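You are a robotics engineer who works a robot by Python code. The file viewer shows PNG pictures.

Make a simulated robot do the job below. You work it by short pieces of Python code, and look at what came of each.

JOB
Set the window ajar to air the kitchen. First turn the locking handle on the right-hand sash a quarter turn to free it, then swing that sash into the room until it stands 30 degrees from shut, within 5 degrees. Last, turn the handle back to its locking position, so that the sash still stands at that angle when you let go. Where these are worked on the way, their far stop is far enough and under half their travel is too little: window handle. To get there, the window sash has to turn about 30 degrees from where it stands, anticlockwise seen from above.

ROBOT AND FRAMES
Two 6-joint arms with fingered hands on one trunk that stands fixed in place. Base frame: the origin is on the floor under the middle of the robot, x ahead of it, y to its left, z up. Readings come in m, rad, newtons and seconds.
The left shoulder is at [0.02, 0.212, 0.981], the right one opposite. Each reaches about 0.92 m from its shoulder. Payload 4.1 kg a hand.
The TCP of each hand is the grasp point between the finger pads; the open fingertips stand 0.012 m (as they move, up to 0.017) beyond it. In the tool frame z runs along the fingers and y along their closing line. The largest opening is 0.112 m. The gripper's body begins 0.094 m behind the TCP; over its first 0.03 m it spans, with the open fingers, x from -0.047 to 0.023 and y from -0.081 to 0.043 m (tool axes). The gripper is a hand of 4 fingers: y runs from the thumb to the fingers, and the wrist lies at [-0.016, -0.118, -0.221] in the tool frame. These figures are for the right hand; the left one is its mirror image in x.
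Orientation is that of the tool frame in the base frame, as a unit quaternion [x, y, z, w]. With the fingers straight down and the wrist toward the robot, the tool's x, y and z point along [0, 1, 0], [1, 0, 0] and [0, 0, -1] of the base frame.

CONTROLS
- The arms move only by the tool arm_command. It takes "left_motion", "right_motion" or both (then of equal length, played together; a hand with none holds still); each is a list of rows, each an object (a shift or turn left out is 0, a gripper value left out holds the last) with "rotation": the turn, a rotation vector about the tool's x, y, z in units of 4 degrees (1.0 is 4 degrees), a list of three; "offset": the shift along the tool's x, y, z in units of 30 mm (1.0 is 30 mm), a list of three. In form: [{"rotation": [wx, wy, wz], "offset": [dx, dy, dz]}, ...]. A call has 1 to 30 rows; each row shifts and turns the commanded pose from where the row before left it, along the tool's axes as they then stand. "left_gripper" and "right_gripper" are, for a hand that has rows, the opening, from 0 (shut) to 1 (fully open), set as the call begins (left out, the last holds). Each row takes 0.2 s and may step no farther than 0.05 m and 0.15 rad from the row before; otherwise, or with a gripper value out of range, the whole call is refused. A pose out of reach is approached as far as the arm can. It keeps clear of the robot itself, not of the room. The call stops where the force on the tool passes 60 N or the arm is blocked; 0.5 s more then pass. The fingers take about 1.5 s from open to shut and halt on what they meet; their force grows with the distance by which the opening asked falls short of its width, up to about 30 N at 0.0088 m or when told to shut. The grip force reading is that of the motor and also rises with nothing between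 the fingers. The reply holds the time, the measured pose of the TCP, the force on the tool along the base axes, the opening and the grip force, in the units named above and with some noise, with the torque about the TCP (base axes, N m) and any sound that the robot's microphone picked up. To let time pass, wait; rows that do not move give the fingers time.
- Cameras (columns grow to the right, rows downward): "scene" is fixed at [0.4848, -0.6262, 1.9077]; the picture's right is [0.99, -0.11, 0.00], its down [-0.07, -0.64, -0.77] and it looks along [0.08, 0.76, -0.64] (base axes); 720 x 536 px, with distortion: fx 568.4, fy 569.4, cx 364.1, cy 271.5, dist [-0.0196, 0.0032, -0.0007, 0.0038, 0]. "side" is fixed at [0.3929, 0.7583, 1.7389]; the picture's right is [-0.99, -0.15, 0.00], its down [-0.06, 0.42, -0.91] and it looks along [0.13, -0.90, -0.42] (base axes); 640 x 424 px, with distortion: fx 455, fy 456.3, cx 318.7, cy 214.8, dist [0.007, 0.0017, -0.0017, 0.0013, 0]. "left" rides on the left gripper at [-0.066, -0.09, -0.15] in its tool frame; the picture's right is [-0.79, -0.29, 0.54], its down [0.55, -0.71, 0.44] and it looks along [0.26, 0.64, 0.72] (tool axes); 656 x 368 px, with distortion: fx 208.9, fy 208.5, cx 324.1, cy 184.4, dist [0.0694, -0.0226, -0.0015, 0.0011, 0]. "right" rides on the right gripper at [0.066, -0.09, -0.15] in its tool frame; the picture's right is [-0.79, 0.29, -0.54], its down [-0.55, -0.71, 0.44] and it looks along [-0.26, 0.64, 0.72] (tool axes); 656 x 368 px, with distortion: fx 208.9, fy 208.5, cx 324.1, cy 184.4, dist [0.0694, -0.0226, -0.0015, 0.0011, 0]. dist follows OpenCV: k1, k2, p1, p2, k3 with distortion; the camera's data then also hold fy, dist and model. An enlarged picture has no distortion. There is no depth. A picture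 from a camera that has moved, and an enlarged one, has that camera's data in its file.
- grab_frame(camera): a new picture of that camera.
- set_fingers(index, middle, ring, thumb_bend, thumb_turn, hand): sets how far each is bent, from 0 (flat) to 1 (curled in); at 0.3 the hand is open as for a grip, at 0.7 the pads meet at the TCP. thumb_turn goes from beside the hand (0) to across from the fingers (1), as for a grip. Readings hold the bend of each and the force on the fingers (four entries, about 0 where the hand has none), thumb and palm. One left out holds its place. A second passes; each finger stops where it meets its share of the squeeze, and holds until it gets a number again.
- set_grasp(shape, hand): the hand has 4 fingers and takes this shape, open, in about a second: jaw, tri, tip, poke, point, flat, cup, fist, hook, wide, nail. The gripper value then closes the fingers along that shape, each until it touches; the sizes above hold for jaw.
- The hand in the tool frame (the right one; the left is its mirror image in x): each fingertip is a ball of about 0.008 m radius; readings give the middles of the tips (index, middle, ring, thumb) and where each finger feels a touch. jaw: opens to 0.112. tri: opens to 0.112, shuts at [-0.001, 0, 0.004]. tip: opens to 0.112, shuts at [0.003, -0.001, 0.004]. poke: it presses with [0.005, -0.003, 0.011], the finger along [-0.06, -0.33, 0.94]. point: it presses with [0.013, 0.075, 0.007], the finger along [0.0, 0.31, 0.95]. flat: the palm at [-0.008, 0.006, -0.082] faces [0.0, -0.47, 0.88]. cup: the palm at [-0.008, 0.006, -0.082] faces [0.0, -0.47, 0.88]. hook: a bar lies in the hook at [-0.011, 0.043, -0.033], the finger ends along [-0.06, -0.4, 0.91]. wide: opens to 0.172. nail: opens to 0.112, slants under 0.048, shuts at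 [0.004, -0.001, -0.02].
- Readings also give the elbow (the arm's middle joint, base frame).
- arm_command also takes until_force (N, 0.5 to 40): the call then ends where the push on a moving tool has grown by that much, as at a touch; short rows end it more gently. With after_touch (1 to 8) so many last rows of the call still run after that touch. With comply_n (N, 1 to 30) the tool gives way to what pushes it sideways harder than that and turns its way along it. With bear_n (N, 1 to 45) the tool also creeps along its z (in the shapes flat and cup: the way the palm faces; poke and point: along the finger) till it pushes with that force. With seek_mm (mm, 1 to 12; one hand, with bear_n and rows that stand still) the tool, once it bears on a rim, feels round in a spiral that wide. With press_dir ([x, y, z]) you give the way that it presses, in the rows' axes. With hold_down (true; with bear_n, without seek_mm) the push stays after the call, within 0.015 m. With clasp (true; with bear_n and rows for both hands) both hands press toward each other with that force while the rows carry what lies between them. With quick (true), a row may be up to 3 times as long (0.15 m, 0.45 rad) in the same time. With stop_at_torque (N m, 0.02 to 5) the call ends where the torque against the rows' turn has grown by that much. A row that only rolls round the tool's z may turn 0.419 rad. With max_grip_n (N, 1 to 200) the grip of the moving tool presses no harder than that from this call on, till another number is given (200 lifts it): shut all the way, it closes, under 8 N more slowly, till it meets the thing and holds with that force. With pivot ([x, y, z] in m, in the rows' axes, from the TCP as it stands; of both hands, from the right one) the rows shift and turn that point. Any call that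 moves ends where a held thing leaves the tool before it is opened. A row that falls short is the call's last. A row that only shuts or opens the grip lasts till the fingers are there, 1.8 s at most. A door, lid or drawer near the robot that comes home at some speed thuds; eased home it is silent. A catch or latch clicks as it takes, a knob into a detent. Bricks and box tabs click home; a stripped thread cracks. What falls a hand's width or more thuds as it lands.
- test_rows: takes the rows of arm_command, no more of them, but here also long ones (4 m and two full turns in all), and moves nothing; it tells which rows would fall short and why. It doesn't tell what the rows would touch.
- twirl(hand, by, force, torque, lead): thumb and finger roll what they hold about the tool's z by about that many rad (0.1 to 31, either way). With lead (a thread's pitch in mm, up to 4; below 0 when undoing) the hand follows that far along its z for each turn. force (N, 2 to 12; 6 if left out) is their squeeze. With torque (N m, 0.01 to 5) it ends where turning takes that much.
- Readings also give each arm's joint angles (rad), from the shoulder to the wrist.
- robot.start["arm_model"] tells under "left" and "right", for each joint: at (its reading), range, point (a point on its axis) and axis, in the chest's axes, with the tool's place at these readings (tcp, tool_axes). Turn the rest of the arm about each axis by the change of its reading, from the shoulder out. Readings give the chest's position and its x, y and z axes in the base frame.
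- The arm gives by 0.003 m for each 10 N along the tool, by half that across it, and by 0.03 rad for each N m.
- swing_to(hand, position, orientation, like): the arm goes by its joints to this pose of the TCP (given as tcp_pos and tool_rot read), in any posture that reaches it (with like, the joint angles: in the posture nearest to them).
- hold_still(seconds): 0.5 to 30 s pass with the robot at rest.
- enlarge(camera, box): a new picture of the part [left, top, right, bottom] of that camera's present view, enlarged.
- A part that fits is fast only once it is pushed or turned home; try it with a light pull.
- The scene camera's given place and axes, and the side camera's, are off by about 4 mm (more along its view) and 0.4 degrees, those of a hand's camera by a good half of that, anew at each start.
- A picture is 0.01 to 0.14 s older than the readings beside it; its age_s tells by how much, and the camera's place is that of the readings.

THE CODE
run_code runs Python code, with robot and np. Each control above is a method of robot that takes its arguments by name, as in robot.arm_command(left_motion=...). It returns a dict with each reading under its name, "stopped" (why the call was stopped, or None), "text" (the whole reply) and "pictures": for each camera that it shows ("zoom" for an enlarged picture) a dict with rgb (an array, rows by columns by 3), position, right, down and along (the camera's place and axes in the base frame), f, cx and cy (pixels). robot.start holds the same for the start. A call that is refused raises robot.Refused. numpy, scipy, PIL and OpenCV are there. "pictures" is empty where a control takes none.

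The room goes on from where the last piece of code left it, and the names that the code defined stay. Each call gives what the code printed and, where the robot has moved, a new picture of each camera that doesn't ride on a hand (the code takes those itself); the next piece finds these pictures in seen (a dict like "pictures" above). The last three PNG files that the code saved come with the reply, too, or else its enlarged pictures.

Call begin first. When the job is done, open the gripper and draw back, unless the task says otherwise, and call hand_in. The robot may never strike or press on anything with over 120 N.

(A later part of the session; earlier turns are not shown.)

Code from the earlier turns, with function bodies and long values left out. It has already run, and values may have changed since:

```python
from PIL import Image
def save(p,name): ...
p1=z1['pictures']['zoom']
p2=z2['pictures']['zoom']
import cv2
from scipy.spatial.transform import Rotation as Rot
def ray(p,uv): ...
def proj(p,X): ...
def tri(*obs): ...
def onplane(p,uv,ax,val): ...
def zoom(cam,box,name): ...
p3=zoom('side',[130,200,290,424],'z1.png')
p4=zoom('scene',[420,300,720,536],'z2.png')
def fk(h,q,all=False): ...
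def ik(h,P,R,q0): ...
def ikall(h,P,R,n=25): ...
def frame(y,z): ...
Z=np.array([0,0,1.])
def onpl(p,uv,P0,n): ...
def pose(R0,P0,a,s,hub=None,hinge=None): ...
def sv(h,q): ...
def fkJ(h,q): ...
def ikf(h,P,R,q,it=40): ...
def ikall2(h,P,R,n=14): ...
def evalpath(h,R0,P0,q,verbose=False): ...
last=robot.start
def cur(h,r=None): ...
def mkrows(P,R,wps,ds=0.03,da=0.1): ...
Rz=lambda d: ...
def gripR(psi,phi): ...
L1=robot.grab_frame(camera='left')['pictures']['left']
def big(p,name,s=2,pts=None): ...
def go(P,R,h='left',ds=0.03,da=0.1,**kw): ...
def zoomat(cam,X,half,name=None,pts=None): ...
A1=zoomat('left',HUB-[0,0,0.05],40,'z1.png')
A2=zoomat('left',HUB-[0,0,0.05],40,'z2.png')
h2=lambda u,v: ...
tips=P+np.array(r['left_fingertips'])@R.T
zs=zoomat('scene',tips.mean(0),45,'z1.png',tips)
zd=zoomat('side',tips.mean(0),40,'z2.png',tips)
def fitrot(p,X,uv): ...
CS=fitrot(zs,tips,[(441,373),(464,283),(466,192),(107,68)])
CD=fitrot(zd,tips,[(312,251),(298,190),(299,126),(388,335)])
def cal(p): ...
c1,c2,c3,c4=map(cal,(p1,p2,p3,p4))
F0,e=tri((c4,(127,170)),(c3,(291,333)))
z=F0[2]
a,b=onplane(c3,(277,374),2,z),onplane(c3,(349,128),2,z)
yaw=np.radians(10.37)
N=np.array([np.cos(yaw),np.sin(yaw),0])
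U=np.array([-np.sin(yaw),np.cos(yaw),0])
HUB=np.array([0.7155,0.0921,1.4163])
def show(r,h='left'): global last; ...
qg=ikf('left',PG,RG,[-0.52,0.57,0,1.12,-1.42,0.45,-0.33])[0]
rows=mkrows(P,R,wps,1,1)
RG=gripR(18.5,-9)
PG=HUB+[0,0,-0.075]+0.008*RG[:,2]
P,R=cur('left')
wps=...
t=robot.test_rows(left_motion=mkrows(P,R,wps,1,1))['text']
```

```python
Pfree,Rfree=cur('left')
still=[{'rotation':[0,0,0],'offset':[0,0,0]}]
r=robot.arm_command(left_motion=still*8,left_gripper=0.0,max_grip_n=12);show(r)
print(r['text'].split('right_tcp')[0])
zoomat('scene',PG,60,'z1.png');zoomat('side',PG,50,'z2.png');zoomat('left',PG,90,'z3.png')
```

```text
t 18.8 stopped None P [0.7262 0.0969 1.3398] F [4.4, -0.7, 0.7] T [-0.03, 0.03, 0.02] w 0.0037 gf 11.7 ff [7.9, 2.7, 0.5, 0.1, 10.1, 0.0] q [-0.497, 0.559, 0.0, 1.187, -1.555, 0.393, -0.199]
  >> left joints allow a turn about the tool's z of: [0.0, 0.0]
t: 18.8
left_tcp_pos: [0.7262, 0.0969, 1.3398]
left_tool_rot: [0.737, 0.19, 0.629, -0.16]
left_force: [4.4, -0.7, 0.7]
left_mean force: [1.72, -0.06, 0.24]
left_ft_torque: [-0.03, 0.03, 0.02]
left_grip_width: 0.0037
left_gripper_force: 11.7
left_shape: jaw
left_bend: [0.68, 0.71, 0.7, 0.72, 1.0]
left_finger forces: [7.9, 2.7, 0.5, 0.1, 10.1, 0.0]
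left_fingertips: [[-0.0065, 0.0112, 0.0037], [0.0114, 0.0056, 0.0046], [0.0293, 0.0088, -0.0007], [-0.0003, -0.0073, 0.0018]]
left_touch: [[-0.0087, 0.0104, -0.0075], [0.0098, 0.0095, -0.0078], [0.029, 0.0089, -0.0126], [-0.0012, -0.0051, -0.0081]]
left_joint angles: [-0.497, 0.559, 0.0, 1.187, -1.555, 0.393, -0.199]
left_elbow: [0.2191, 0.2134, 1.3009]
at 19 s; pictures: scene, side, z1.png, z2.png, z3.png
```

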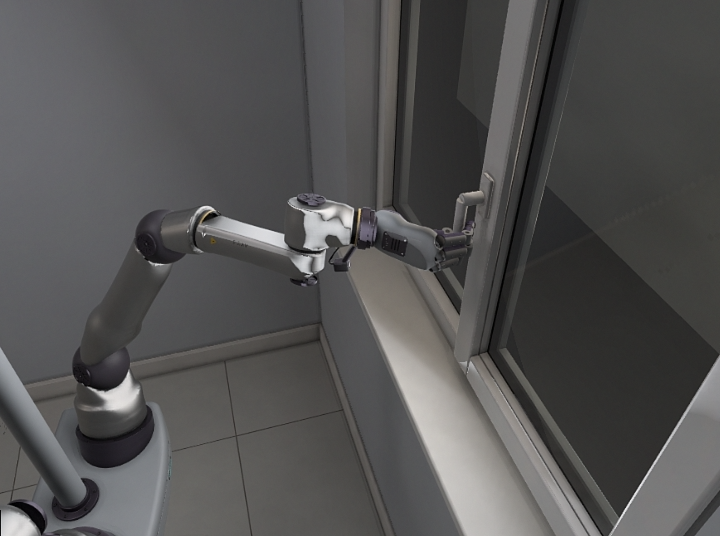

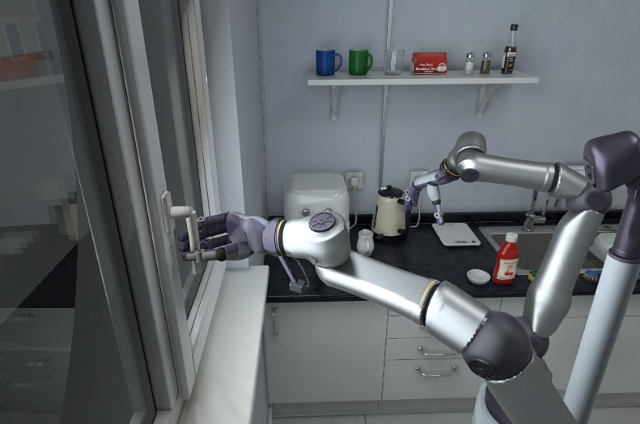

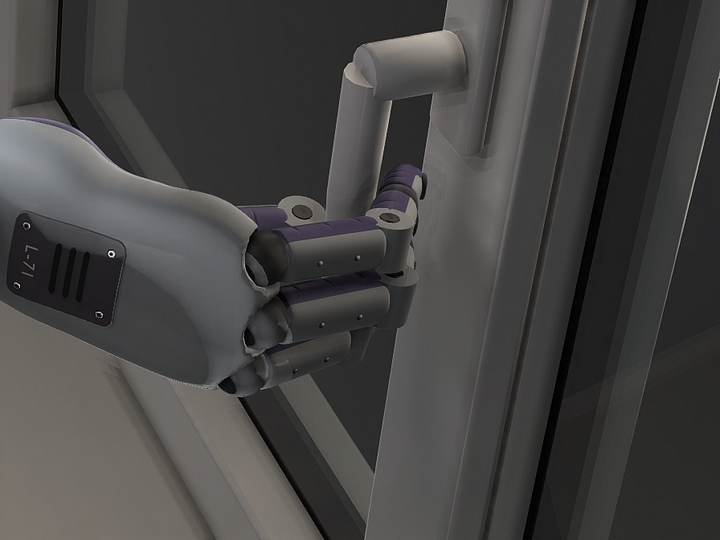

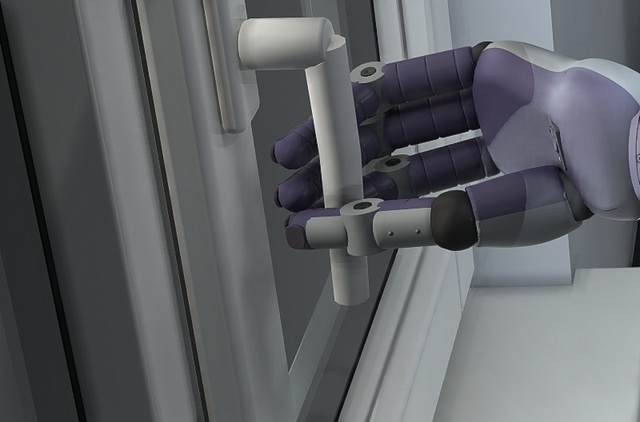

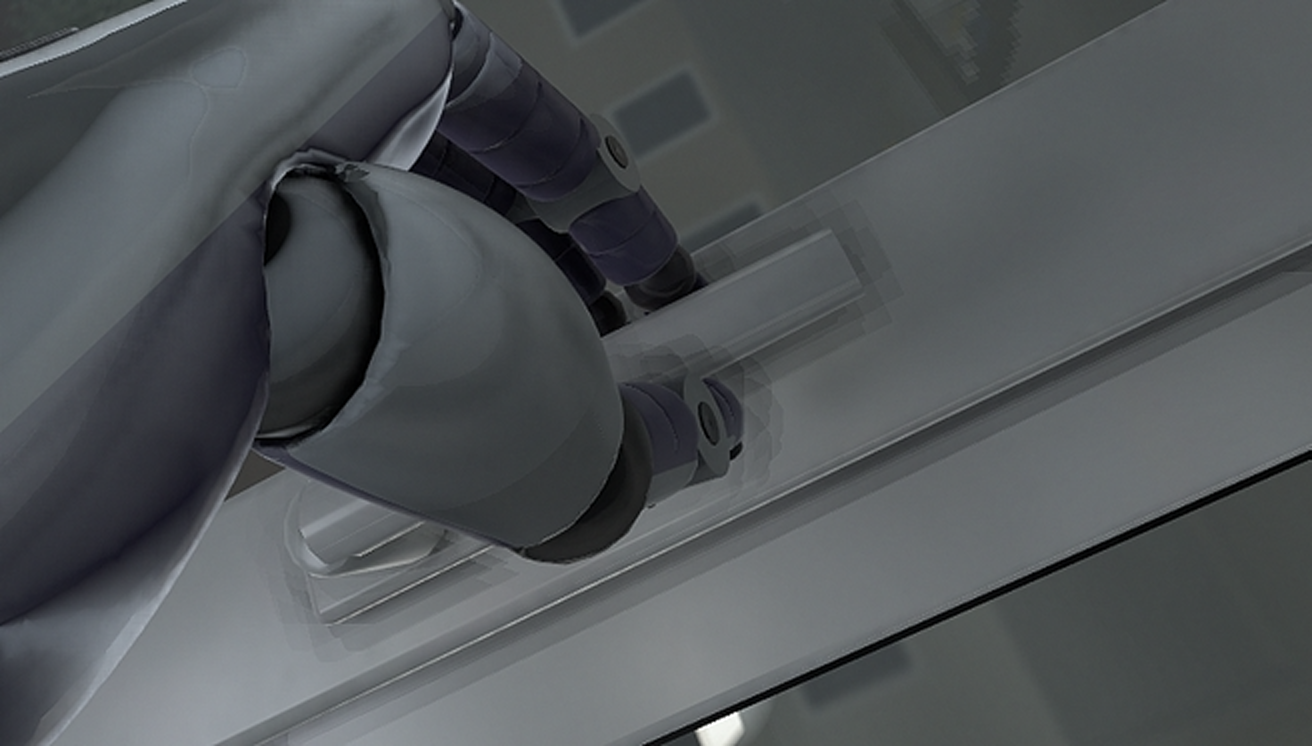

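```python
r=robot.arm_command(left_motion=still*4,left_gripper=0.0,max_grip_n=24);show(r)
P0,R0=Pfree.copy(),Rfree.copy()
A,Sg=0,0
def arc(a1,s1,step=3,**kw):
    global A,Sg
    n=int(np.ceil(max(abs(a1-A),abs(s1-Sg))/step-1e-9))
    wps=[pose(R0,P0,A+(a1-A)*k/n,Sg+(s1-Sg)*k/n) for k in range(1,n+1)]
    rows=mkrows(*pose(R0,P0,A,Sg),wps,1,1)
    r=robot.arm_command(left_motion=rows,**kw);show(r)
    A,Sg=a1,s1
    rep()
    return r
def rep():
    P,R=cur('left');Pc,Rc=pose(R0,P0,A,Sg)
    Rs=Rz(Sg);n=Rs@N;rad=Rs@Rot.from_rotvec(-N*np.radians(A)).as_matrix()@(-Z);tan=np.cross(-n,rad)
    B=np.array([n,rad,tan]);F=np.array(last['left_force']);T=np.array(last['left_ft_torque'])
    print('   A',A,'S',Sg,'err(n,rad,tan) mm',(B@(P-Pc)*1000).round(1),'rot',np.degrees(B@Rot.from_matrix(R@Rc.T).as_rotvec()).round(1),'F',(B@F).round(1),'T',(B@T).round(2),'\n   touch',last.get('left_touch'))
r=arc(15,0,step=1.5,until_force=20)
def look():
    X=pose(R0,P0,A,Sg)[0]*0.6+0.4*pose(R0,HUB,0,Sg)[0]
    return zoomat('scene',X,65,'z1.png'),zoomat('side',X,55,'z2.png'),zoomat('left',X,100,'z3.png')
look();
```

```text
t 19.7 stopped None P [0.7265 0.0974 1.3398] F [6.3, 1.1, 2.1] T [-0.01, 0.05, 0.06] w 0.0016 gf 24.0 ff [14.9, 5.5, 2.0, 0.0, 20.9, 0.1] q [-0.497, 0.559, 0.0, 1.185, -1.55, 0.394, -0.206]
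  >> left joints allow a turn about the tool's z of: [0.0, 0.0]
t 22.1 stopped stopped in row 9 (left hand): the force on the tool changed by as much as was asked; the commanded pose now lies on the row's line, as far along as the tool got P [0.7292 0.0954 1.3384] F [-0.9, 5.2, -0.6] T [0.09, 0.03, -0.08] w 0.0028 gf 24.1 ff [10.8, 4.1, 3.3, 0.0, 23.2, 0.0] q [-0.457, 0.552, 0.0, 1.213, -1.773, 0.342, 0.188]
  >> left joints allow a turn about the tool's z of: [0.0, 0.0]
  >> stopped in row 9 (left hand): the force on the tool changed by as much as was asked; the commanded pose now lies on the row's line, as far along as the tool got
   A 15 S 0 err(n,rad,tan) mm [  4.3  -1.5 -18.1] rot [ 4.1 -0.8 -0.4] F [ 0.1 -0.8 -5.3] T [ 0.09  0.07 -0.03] 
   touch [[-0.0073, 0.0062, -0.0082], [0.0092, 0.0027, -0.0052], [0.0313, 0.0132, -0.0176], [0.0004, -0.0066, -0.0104]]
at 22 s; pictures: scene, side, z1.png, z2.png, z3.png
```

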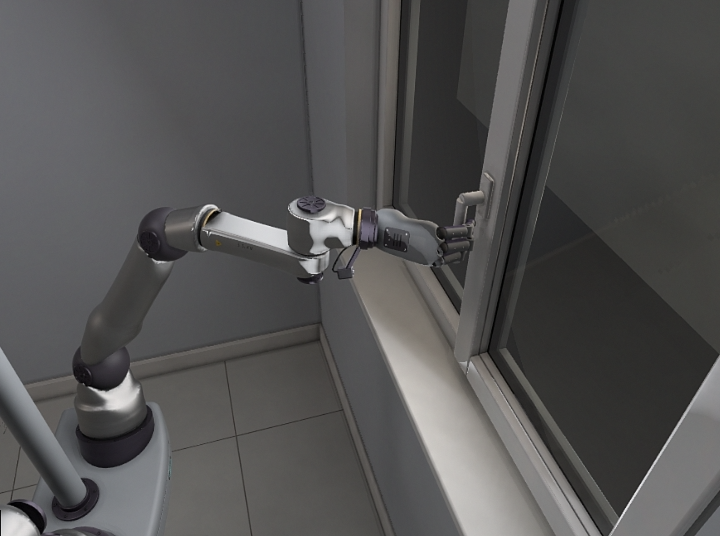

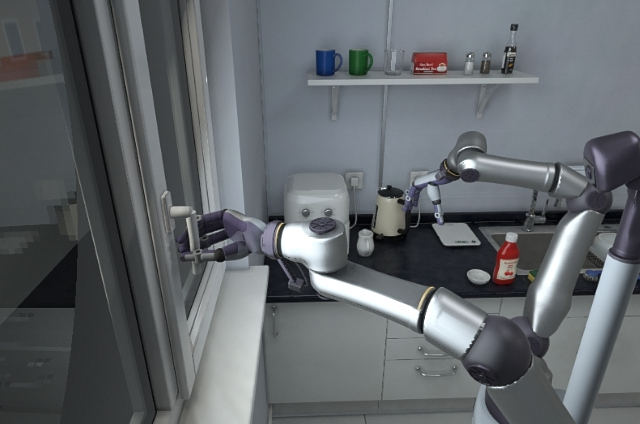

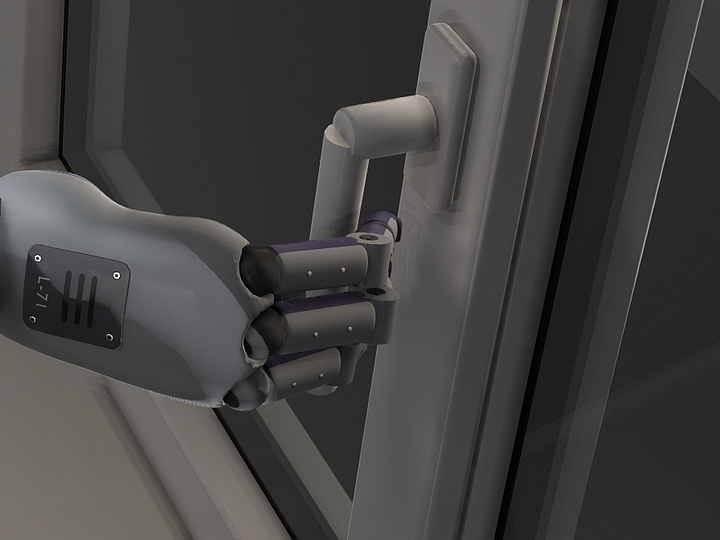

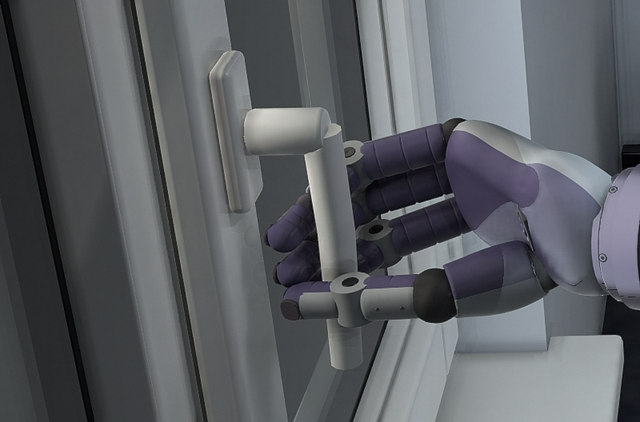

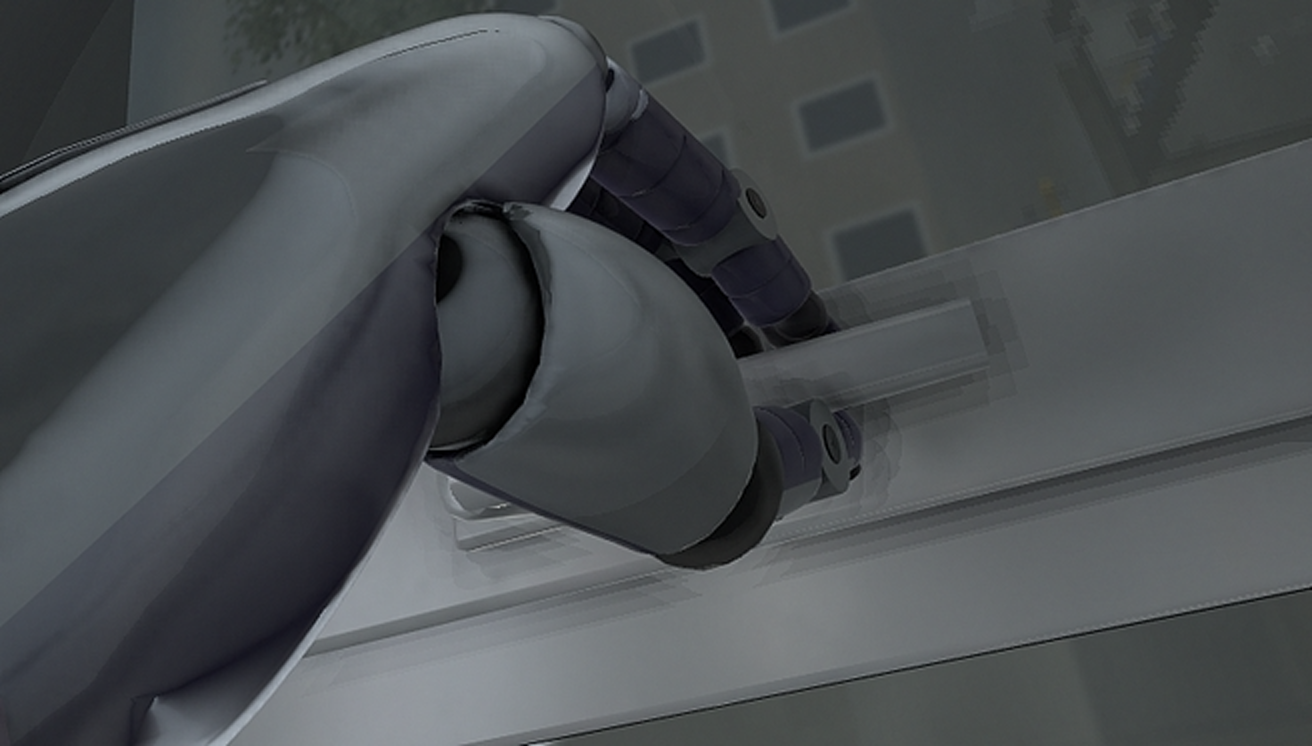

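```python
P,R=cur('left')
r=go(P0+0.002*N,R0,ds=0.002,da=0.04)
A=0;rep()
P0b,R0b=cur('left')
r=arc(-12,0,step=1.5,until_force=20)
look();
```

```text
t 23.5 stopped None P [0.7286 0.0984 1.3399] F [10.5, 3.4, 3.1] T [-0.22, 0.02, 0.06] w 0.0017 gf 24.0 ff [16.9, 4.9, 1.6, 0.0, 20.5, 0.0] q [-0.492, 0.565, 0.0, 1.176, -1.564, 0.387, -0.188]
  >> left joints allow a turn about the tool's z of: [0.0, 0.0]
   A 0 S 0 err(n,rad,tan) mm [ 4.3 -0.1 -1.1] rot [-0.3 -0.2  0.1] F [10.9 -3.1 -1.5] T [-0.21 -0.06 -0.06] 
   touch [[-0.0081, 0.0088, -0.009], [0.0092, 0.004, -0.0069], [0.0286, 0.0082, -0.0136], [0.0005, -0.0064, -0.0095]]
t 25.4 stopped None P [0.7263 0.1022 1.3428] F [18.0, -13.2, 4.0] T [-0.32, 0.01, 0.27] w 0.0021 gf 23.7 ff [25.4, 6.5, 2.1, 0.0, 18.1, 0.1] q [-0.531, 0.585, 0.0, 1.103, -1.326, 0.473, -0.607]
  >> left joints allow a turn about the tool's z of: [0.0, 0.0]
   A -12 S 0 err(n,rad,tan) mm [ 2.7 -2.9 10.3] rot [-1.   0.5  0.1] F [15.3 -7.3 15. ] T [-0.31 -0.25 -0.12] 
   touch [[-0.0104, 0.0172, -0.0117], [0.0107, 0.0134, -0.0127], [0.0275, 0.009, -0.0131], [-0.0017, -0.0005, -0.011]]
at 25 s; pictures: scene, side, z1.png, z2.png, z3.png
```

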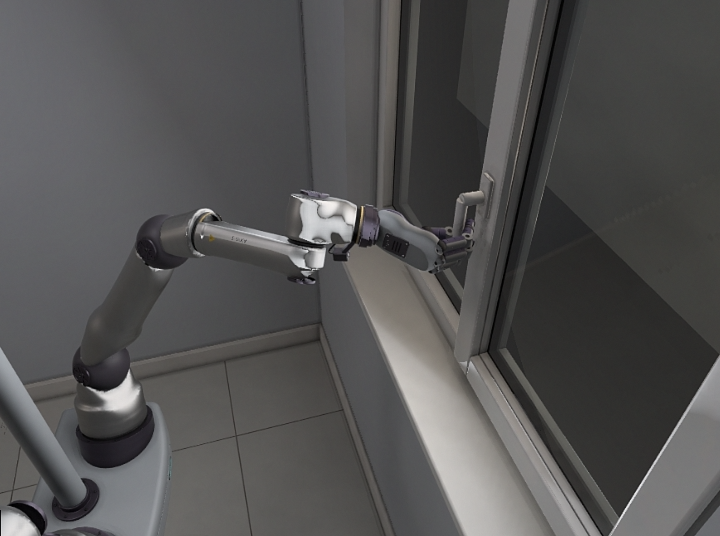

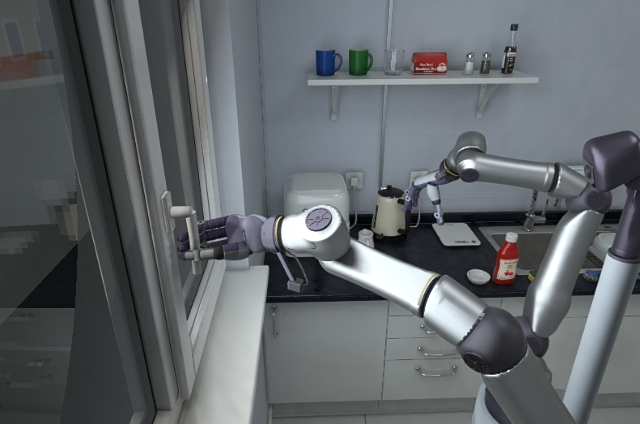

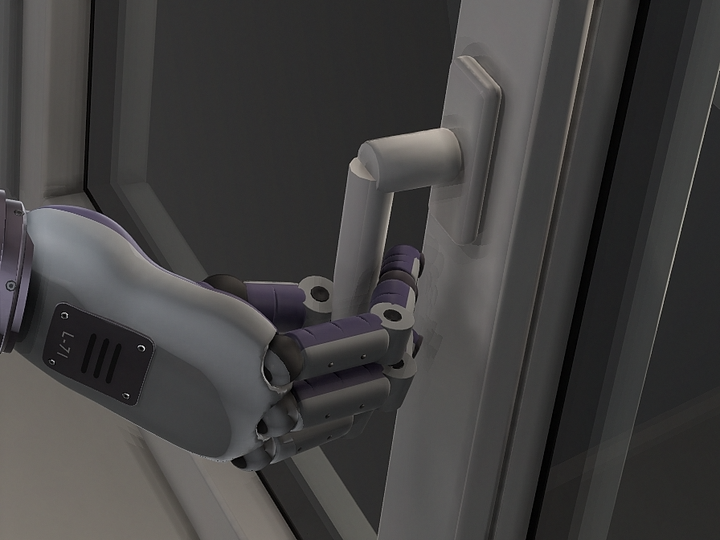

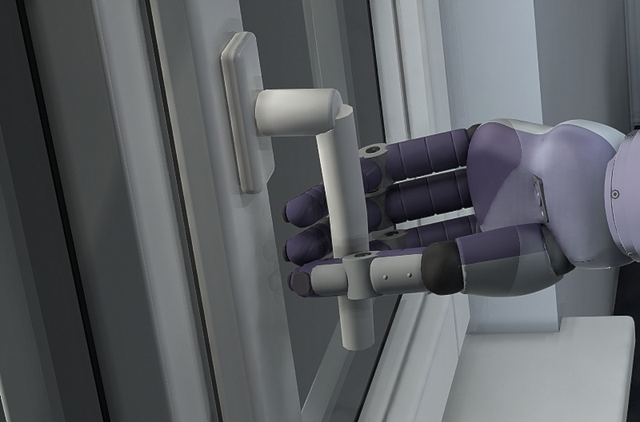

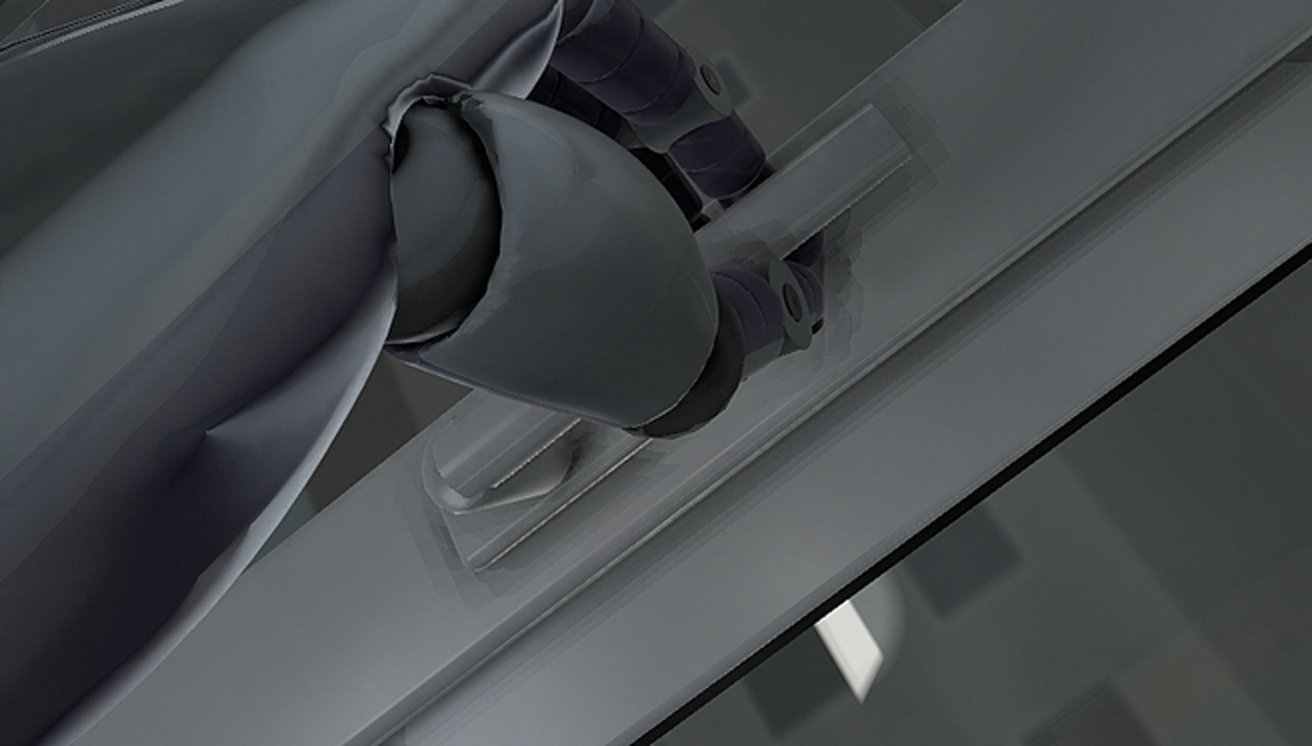

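```python
r=arc(0,0,step=2)
def rect(p,s=0,off=0.0,half=0.15,n=750,ctr=None):
    Rs=Rz(s);c=pose(np.eye(3),HUB+off*N,0,s)[0];u=-(Rs@U)
    g=np.linspace(-half,half,n);xx,zz=np.meshgrid(g,g)
    X=c+xx[...,None]*u-zz[...,None]*Z
    uv=proj(p,X.reshape(-1,3)).reshape(n,n,2).astype(np.float32)
    im=cv2.remap(p['rgb'],uv[...,0],uv[...,1],cv2.INTER_LINEAR)
    im=np.clip((im.astype(float)-40)*2.6,0,255).astype(np.uint8)
    m=n//2
    for a in range(-10,101,10):
        d=np.array([np.sin(np.radians(a)),np.cos(np.radians(a))])
        cv2.line(im,tuple((m+d*0.128/half*m).astype(int).tolist()),tuple((m+d*0.14/half*m).astype(int).tolist()),(255,0,0),1)
    cv2.circle(im,(m,m),2,(255,0,0),-1)
    return im
def lv(name='z3.png'):
    X=pose(R0,HUB-0.06*Z,A,Sg)[0]
    z=zoomat('left',X,70);im=rect(z,Sg,-0.003);Image.fromarray(im).save(name);return im
im0=lv('z1.png')
```

```text
t 27.0 stopped None P [0.7284 0.0999 1.3396] F [5.3, 8.7, -0.1] T [0.09, 0.05, 0.0] w 0.0021 gf 23.8 ff [12.8, 2.8, 2.8, 0.0, 25.1, 0.1] q [-0.494, 0.567, 0.0, 1.171, -1.545, 0.394, -0.22]
  >> left joints allow a turn about the tool's z of: [0.0, 0.0]
   A 0 S 0 err(n,rad,tan) mm [ 4.3  0.2 -2.6] rot [ 0.4 -0.3  0. ] F [ 6.8  0.1 -7.6] T [ 0.1   0.   -0.03] 
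   touch [[-0.0079, 0.0115, -0.0134], [0.0101, 0.0108, -0.0144], [0.0302, 0.0113, -0.0181], [-0.0007, -0.0029, -0.009]]
at 27 s; pictures: scene, side, z1.png
```

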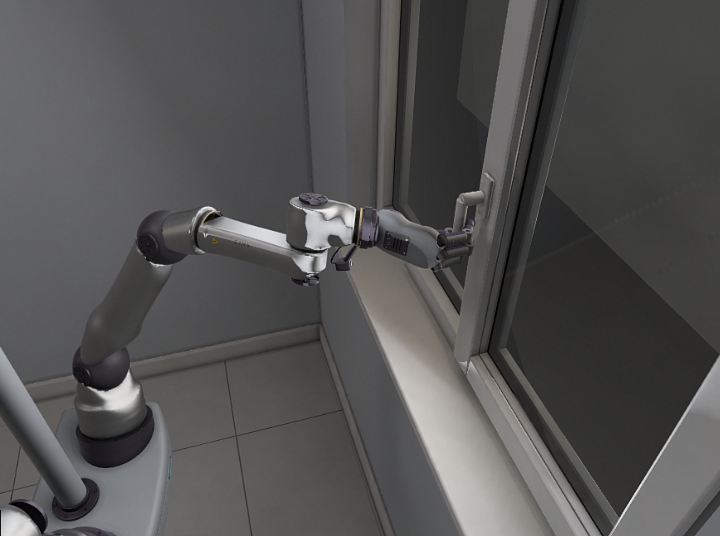

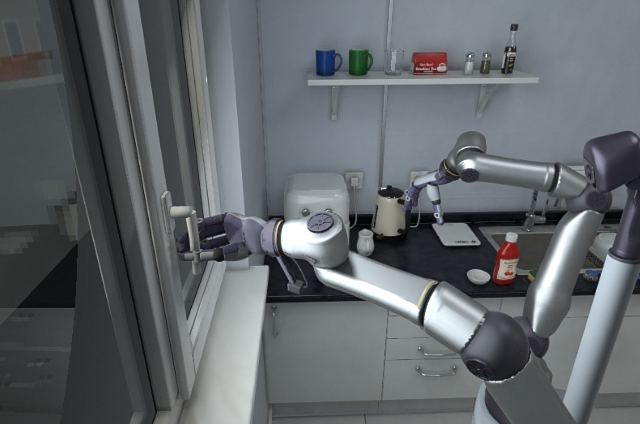

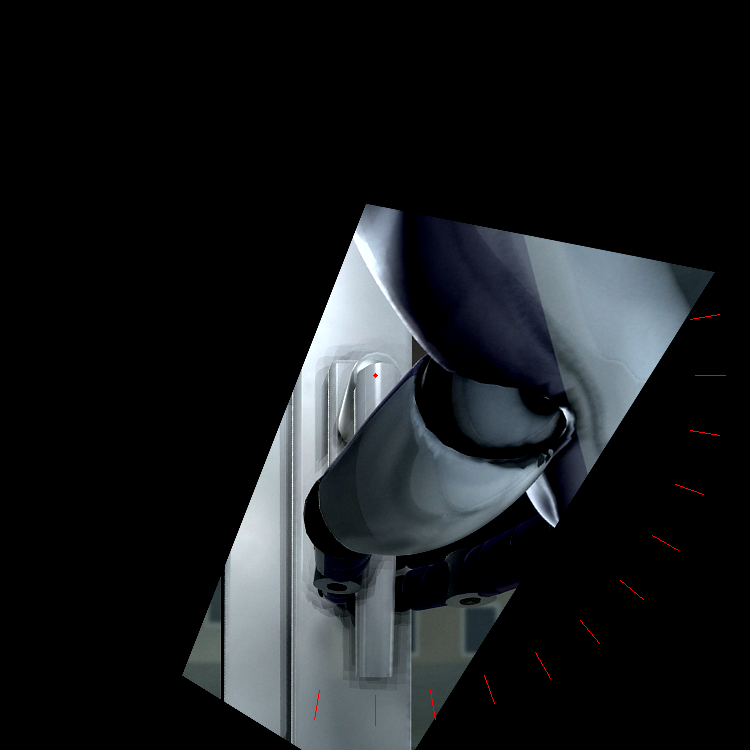

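```python
for psi,phi in ((17,-10),(18,-11),(19,-12),(20,-13),(18,-13)):
    R_=gripR(psi,phi);P_=HUB+[0,0,-0.092]+0.012*R_[:,2]
    q_=ikf('left',P_,R_,[-0.52,0.57,0,1.12,-1.42,0.45,-0.33])[0];print(psi,phi,np.round(evalpath('left',R_,P_,q_),3))
r=robot.arm_command(left_motion=still*5,left_gripper=0.4);show(r)
r=robot.hold_still(seconds=0.5);show(r);print(cur('left')[0]-P0)
```

```text
17 -10 [0.002 0.    0.344 0.393]
18 -11 [0.001 0.    0.373 0.399]
19 -12 [0.001 0.    0.375 0.405]
20 -13 [0.    0.006 0.436 0.351]
18 -13 [0.    0.025 0.379 0.241]
t 30.2 stopped None P [0.7291 0.1018 1.3382] F [0.2, 0.3, -0.1] T [0.02, 0.0, -0.02] w 0.045 gf 0.2 ff [0.0, 0.0, 0.0, 0.0, 0.0, 0.1] q [-0.49, 0.567, 0.0, 1.171, -1.541, 0.393, -0.222]
  >> left joints allow a turn about the tool's z of: [0.0, 0.0]
t 30.8 stopped None P [0.729  0.1018 1.3383] F [0.2, 0.1, -1.1] T [0.02, -0.02, -0.05] w 0.045 gf 0.1 ff [0.0, 0.1, 0.0, 0.0, 0.0, 0.0] q [-0.49, 0.567, 0.0, 1.171, -1.541, 0.393, -0.222]
[ 0.0044  0.0052 -0.0015]
at 31 s; pictures: scene, side
```

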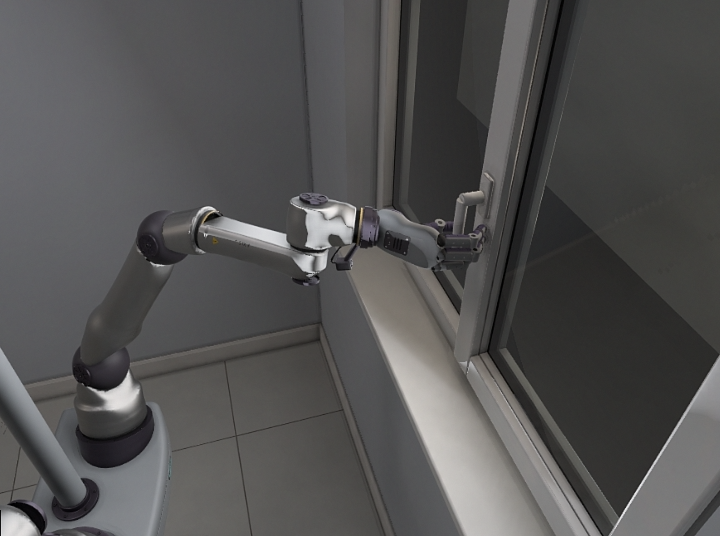

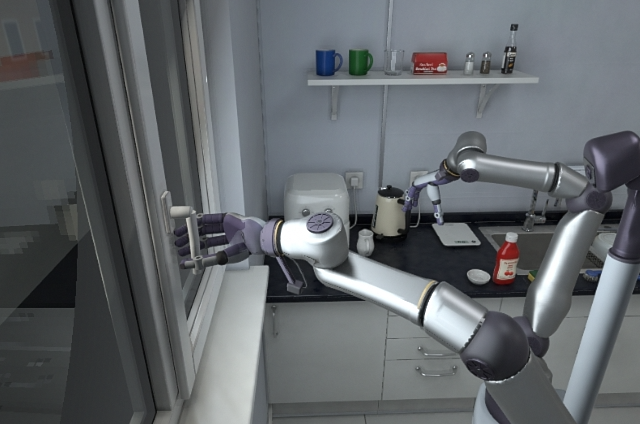

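```python
RG=gripR(18.5,-13);PG=HUB+[0,0,-0.088]+0.012*RG[:,2]
q_=ikf('left',PG,RG,[-0.52,0.57,0,1.12,-1.42,0.45,-0.33])[0];print(np.round(evalpath('left',RG,PG,q_),3))
go(PG,RG,ds=0.004,da=0.02)
r=robot.hold_still(seconds=0.5);show(r);print(cur('left')[0]-PG)
P0,R0=cur('left');A=0;Sg=0
r=robot.arm_command(left_motion=still*8,left_gripper=0.0,max_grip_n=28);show(r);rep()
r=arc(4,0,step=1)
r=robot.arm_command(left_motion=still*3);show(r);rep()
r=arc(8,0,step=1)
r=robot.arm_command(left_motion=still*3);show(r);rep()
lv('z1.png');
```

```text
[0.    0.028 0.405 0.215]
t 32.0 stopped None P [0.7237 0.0908 1.3282] F [-0.1, 0.5, 0.1] T [0.06, 0.02, 0.01] w 0.045 gf 0.1 ff [0.1, 0.0, 0.1, 0.1, 0.0, 0.0] q [-0.522, 0.572, 0.0, 1.155, -1.382, 0.429, -0.312]
  >> left joints allow a turn about the tool's z of: [0.0, 0.0]
t 32.5 stopped None P [0.7237 0.0908 1.3284] F [-0.1, -0.4, -0.7] T [-0.03, 0.02, -0.02] w 0.045 gf 0.0 ff [0.0, 0.1, 0.0, 0.0, 0.0, 0.0] q [-0.524, 0.572, 0.0, 1.155, -1.381, 0.429, -0.312]
[-0.002  -0.0069  0.0028]
t 35.6 stopped None P [0.7258 0.0941 1.3263] F [4.6, 2.8, -0.3] T [-0.01, 0.09, 0.01] w 0.0068 gf 27.9 ff [14.6, 5.2, 3.9, 0.1, 23.1, 0.0] q [-0.52, 0.574, 0.0, 1.147, -1.363, 0.431, -0.332]
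  >> left joints allow a turn about the tool's z of: [0.0, 0.0]
   A 0 S 0 err(n,rad,tan) mm [ 2.7  2.1 -2.9] rot [ 0.2 -0.1 -0.2] F [ 5.   0.3 -1.9] T [ 0.01 -0.01 -0.09] 
   touch [[-0.0078, 0.0069, -0.0037], [0.0103, 0.0049, -0.0051], [0.0288, 0.0062, -0.0108], [-0.0011, -0.0081, -0.0049]]
t 36.7 stopped None P [0.7253 0.0918 1.3257] F [2.6, 13.2, -1.6] T [0.09, 0.09, -0.09] w 0.0059 gf 28.1 ff [12.5, 4.1, 3.5, 0.1, 26.5, 0.1] q [-0.511, 0.569, 0.0, 1.164, -1.415, 0.405, -0.223]
  >> left joints allow a turn about the tool's z of: [0.0, 0.0]
   A 4 S 0 err(n,rad,tan) mm [ 1.8  2.6 -7. ] rot [ 0.7 -0.3 -0.3] F [  4.9   0.7 -12.6] T [ 0.1   0.08 -0.08] 
   touch [[-0.0063, 0.0045, -0.0035], [0.0096, 0.0051, -0.0049], [0.0283, 0.0055, -0.0106], [-0.0006, -0.0101, -0.0056]]
t 37.3 stopped None P [0.7254 0.0917 1.3257] F [2.1, 12.8, -3.2] T [0.04, 0.07, -0.05] w 0.0055 gf 27.7 ff [12.4, 4.0, 3.4, 0.0, 26.4, 0.0] q [-0.51, 0.569, 0.0, 1.164, -1.417, 0.403, -0.22]
  >> left joints allow a turn about the tool's z of: [0.0, 0.0]
   A 4 S 0 err(n,rad,tan) mm [ 1.8  2.6 -6.9] rot [ 0.5 -0.2 -0.3] F [  4.4   2.3 -12.4] T [ 0.05  0.05 -0.06] 
   touch [[-0.007, 0.005, -0.0025], [0.0095, 0.0051, -0.005], [0.029, 0.0061, -0.0104], [-0.001, -0.0104, -0.0051]]
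t 38.6 stopped None P [0.7265 0.0909 1.3267] F [-0.4, 19.5, -6.6] T [0.1, 0.03, -0.11] w 0.0055 gf 28.2 ff [10.1, 4.3, 2.0, 0.1, 29.4, 0.0] q [-0.496, 0.567, 0.0, 1.183, -1.522, 0.379, -0.052]
  >> left joints allow a turn about the tool's z of: [0.0, 0.0]
   A 8 S 0 err(n,rad,tan) mm [  2.8   1.3 -12.1] rot [ 0.5 -0.9 -0.2] F [  3.1   3.9 -20. ] T [ 0.1   0.11 -0.03] 
   touch [[-0.0073, 0.0016, -0.0027], [0.0098, 0.003, -0.0059], [0.0293, 0.0063, -0.0137], [0.0002, -0.0119, -0.0056]]
t 39.3 stopped None P [0.7265 0.0908 1.3268] F [-1.9, 20.2, -6.8] T [0.06, 0.05, -0.11] w 0.0054 gf 28.0 ff [10.0, 3.6, 2.0, 0.0, 29.3, 0.0] q [-0.496, 0.565, 0.0, 1.185, -1.525, 0.377, -0.047]
  >> left joints allow a turn about the tool's z of: [0.0, 0.0]
   A 8 S 0 err(n,rad,tan) mm [  2.8   1.2 -12. ] rot [ 0.2 -0.8 -0.3] F [  1.8   3.9 -21. ] T [ 0.07  0.1  -0.05] 
   touch [[-0.0069, 0.0023, -0.0034], [0.0098, 0.0032, -0.0055], [0.0293, 0.0061, -0.0132], [-0.0002, -0.0124, -0.0058]]
at 39 s; pictures: scene, side, z1.png
```

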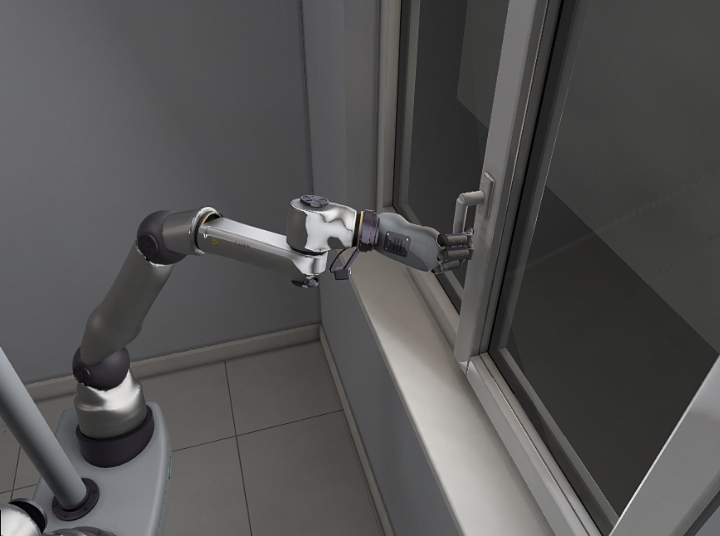

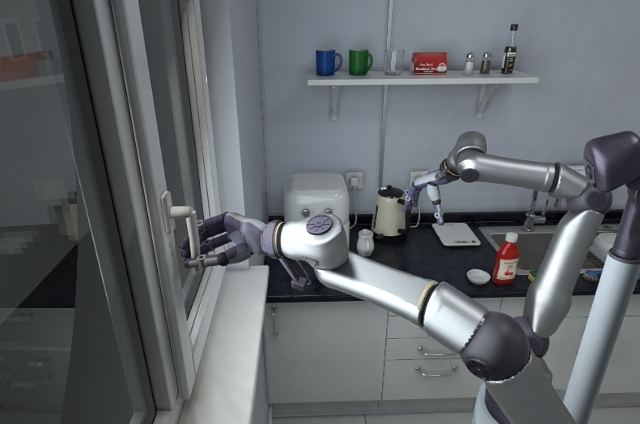

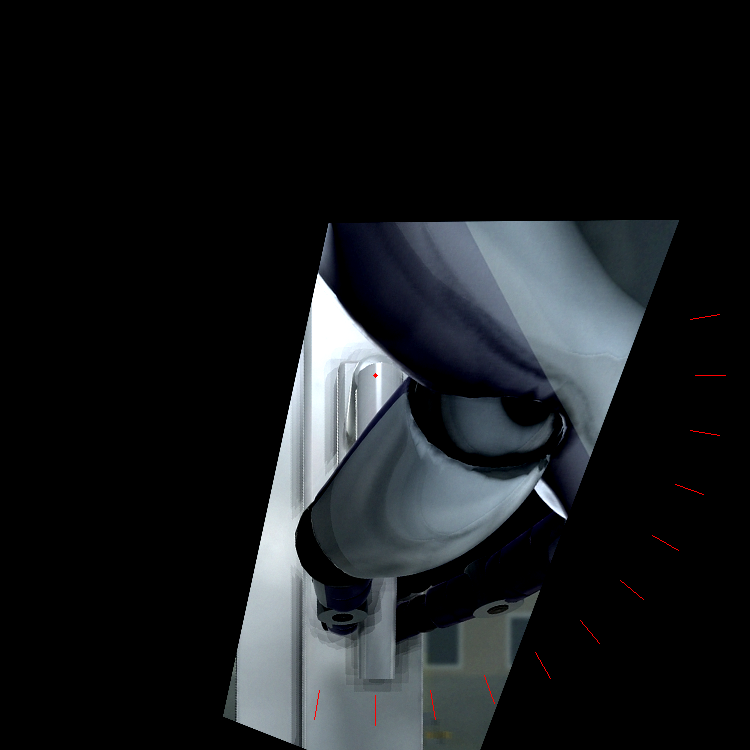

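```python
def sz(): return robot.enlarge(camera='side',box=[150,195,230,285])['pictures']['zoom']
def lvang(tag):
    z=zoomat('left',pose(R0,HUB-0.06*Z,A,Sg)[0],70)
    Rs=Rz(Sg);c=HUB-0.003*N;u=-U
    xs=np.arange(-0.05,0.05,0.0001);zs_=np.arange(0.01,-0.135,-0.0002);xx,zz=np.meshgrid(xs,zs_)
    X=c+xx[...,None]*u+zz[...,None]*Z
    uv=proj(z,X.reshape(-1,3)).reshape(*xx.shape,2).astype(np.float32)
    im=cv2.remap(z['rgb'],uv[...,0],uv[...,1],cv2.INTER_LINEAR)
    im=np.clip((im.astype(float)-40)*2.4,0,255).astype(np.uint8)[:,330:670].copy()
    im[::6,170]=(255,0,0);cv2.putText(im,tag,(5,300),0,0.8,(255,255,0),2)
    return im
ims=[lvang('acw 21N')];sd=[sz()]
r=arc(0,0,step=2);ims.append(lvang('0'));sd.append(sz())
r=arc(-5,0,step=1);ims.append(lvang('-5'));sd.append(sz())
r=arc(-9,0,step=1);ims.append(lvang('-9'));sd.append(sz())
Image.fromarray(np.hstack(ims)).save('z1.png')
Image.fromarray(np.hstack([s['rgb'][:,150:500] for s in sd])).save('z2.png')
```

```text
t 40.6 stopped None P [0.7263 0.0935 1.3271] F [10.0, 4.5, 0.1] T [-0.08, 0.02, -0.03] w 0.006 gf 28.0 ff [15.1, 5.4, 2.6, 0.0, 22.6, 0.1] q [-0.522, 0.578, 0.0, 1.136, -1.349, 0.435, -0.342]
  >> left joints allow a turn about the tool's z of: [0.0, 0.0]
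   A 0 S 0 err(n,rad,tan) mm [ 3.   1.3 -2.2] rot [-0.2 -0.  -0.5] F [10.6 -0.1 -2.6] T [-0.08  0.03 -0.03] 
   touch [[-0.0085, 0.0054, -0.0038], [0.0091, 0.0052, -0.0058], [0.0283, 0.0064, -0.0122], [-0.0012, -0.0093, -0.0053]]
t 42.1 stopped None P [0.7261 0.0954 1.3264] F [16.8, -2.6, 2.2] T [-0.12, 0.06, 0.03] w 0.0059 gf 28.1 ff [18.1, 6.5, 4.3, 0.1, 19.9, 0.1] q [-0.534, 0.586, 0.0, 1.108, -1.271, 0.473, -0.499]
  >> left joints allow a turn about the tool's z of: [0.0, 0.0]
   A -5 S 0 err(n,rad,tan) mm [3.2 1.8 3.7] rot [-0.2  0.3 -0.1] F [16.1 -2.7  5.4] T [-0.11 -0.02 -0.08] 
   touch [[-0.008, 0.0098, -0.005], [0.0103, 0.0066, -0.0069], [0.0278, 0.0057, -0.0108], [-0.0005, -0.0058, -0.0068]]
t 43.1 stopped None P [0.7247 0.0993 1.3262] F [19.3, -10.8, 6.0] T [-0.18, 0.04, 0.14] w 0.0065 gf 28.2 ff [22.2, 7.2, 3.9, 0.0, 17.4, 0.0] q [-0.541, 0.593, 0.0, 1.086, -1.234, 0.508, -0.606]
  >> left joints allow a turn about the tool's z of: [0.0, 0.0]
   A -9 S 0 err(n,rad,tan) mm [2.5 1.9 6. ] rot [-0.1  0.2  0.1] F [17.  -8.1 13. ] T [-0.17 -0.13 -0.09] 
   touch [[-0.0092, 0.0142, -0.0067], [0.0095, 0.0089, -0.0077], [0.0278, 0.0064, -0.0122], [-0.0016, -0.0029, -0.0074]]
at 43 s; pictures: scene, side, z1.png, z2.png
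```

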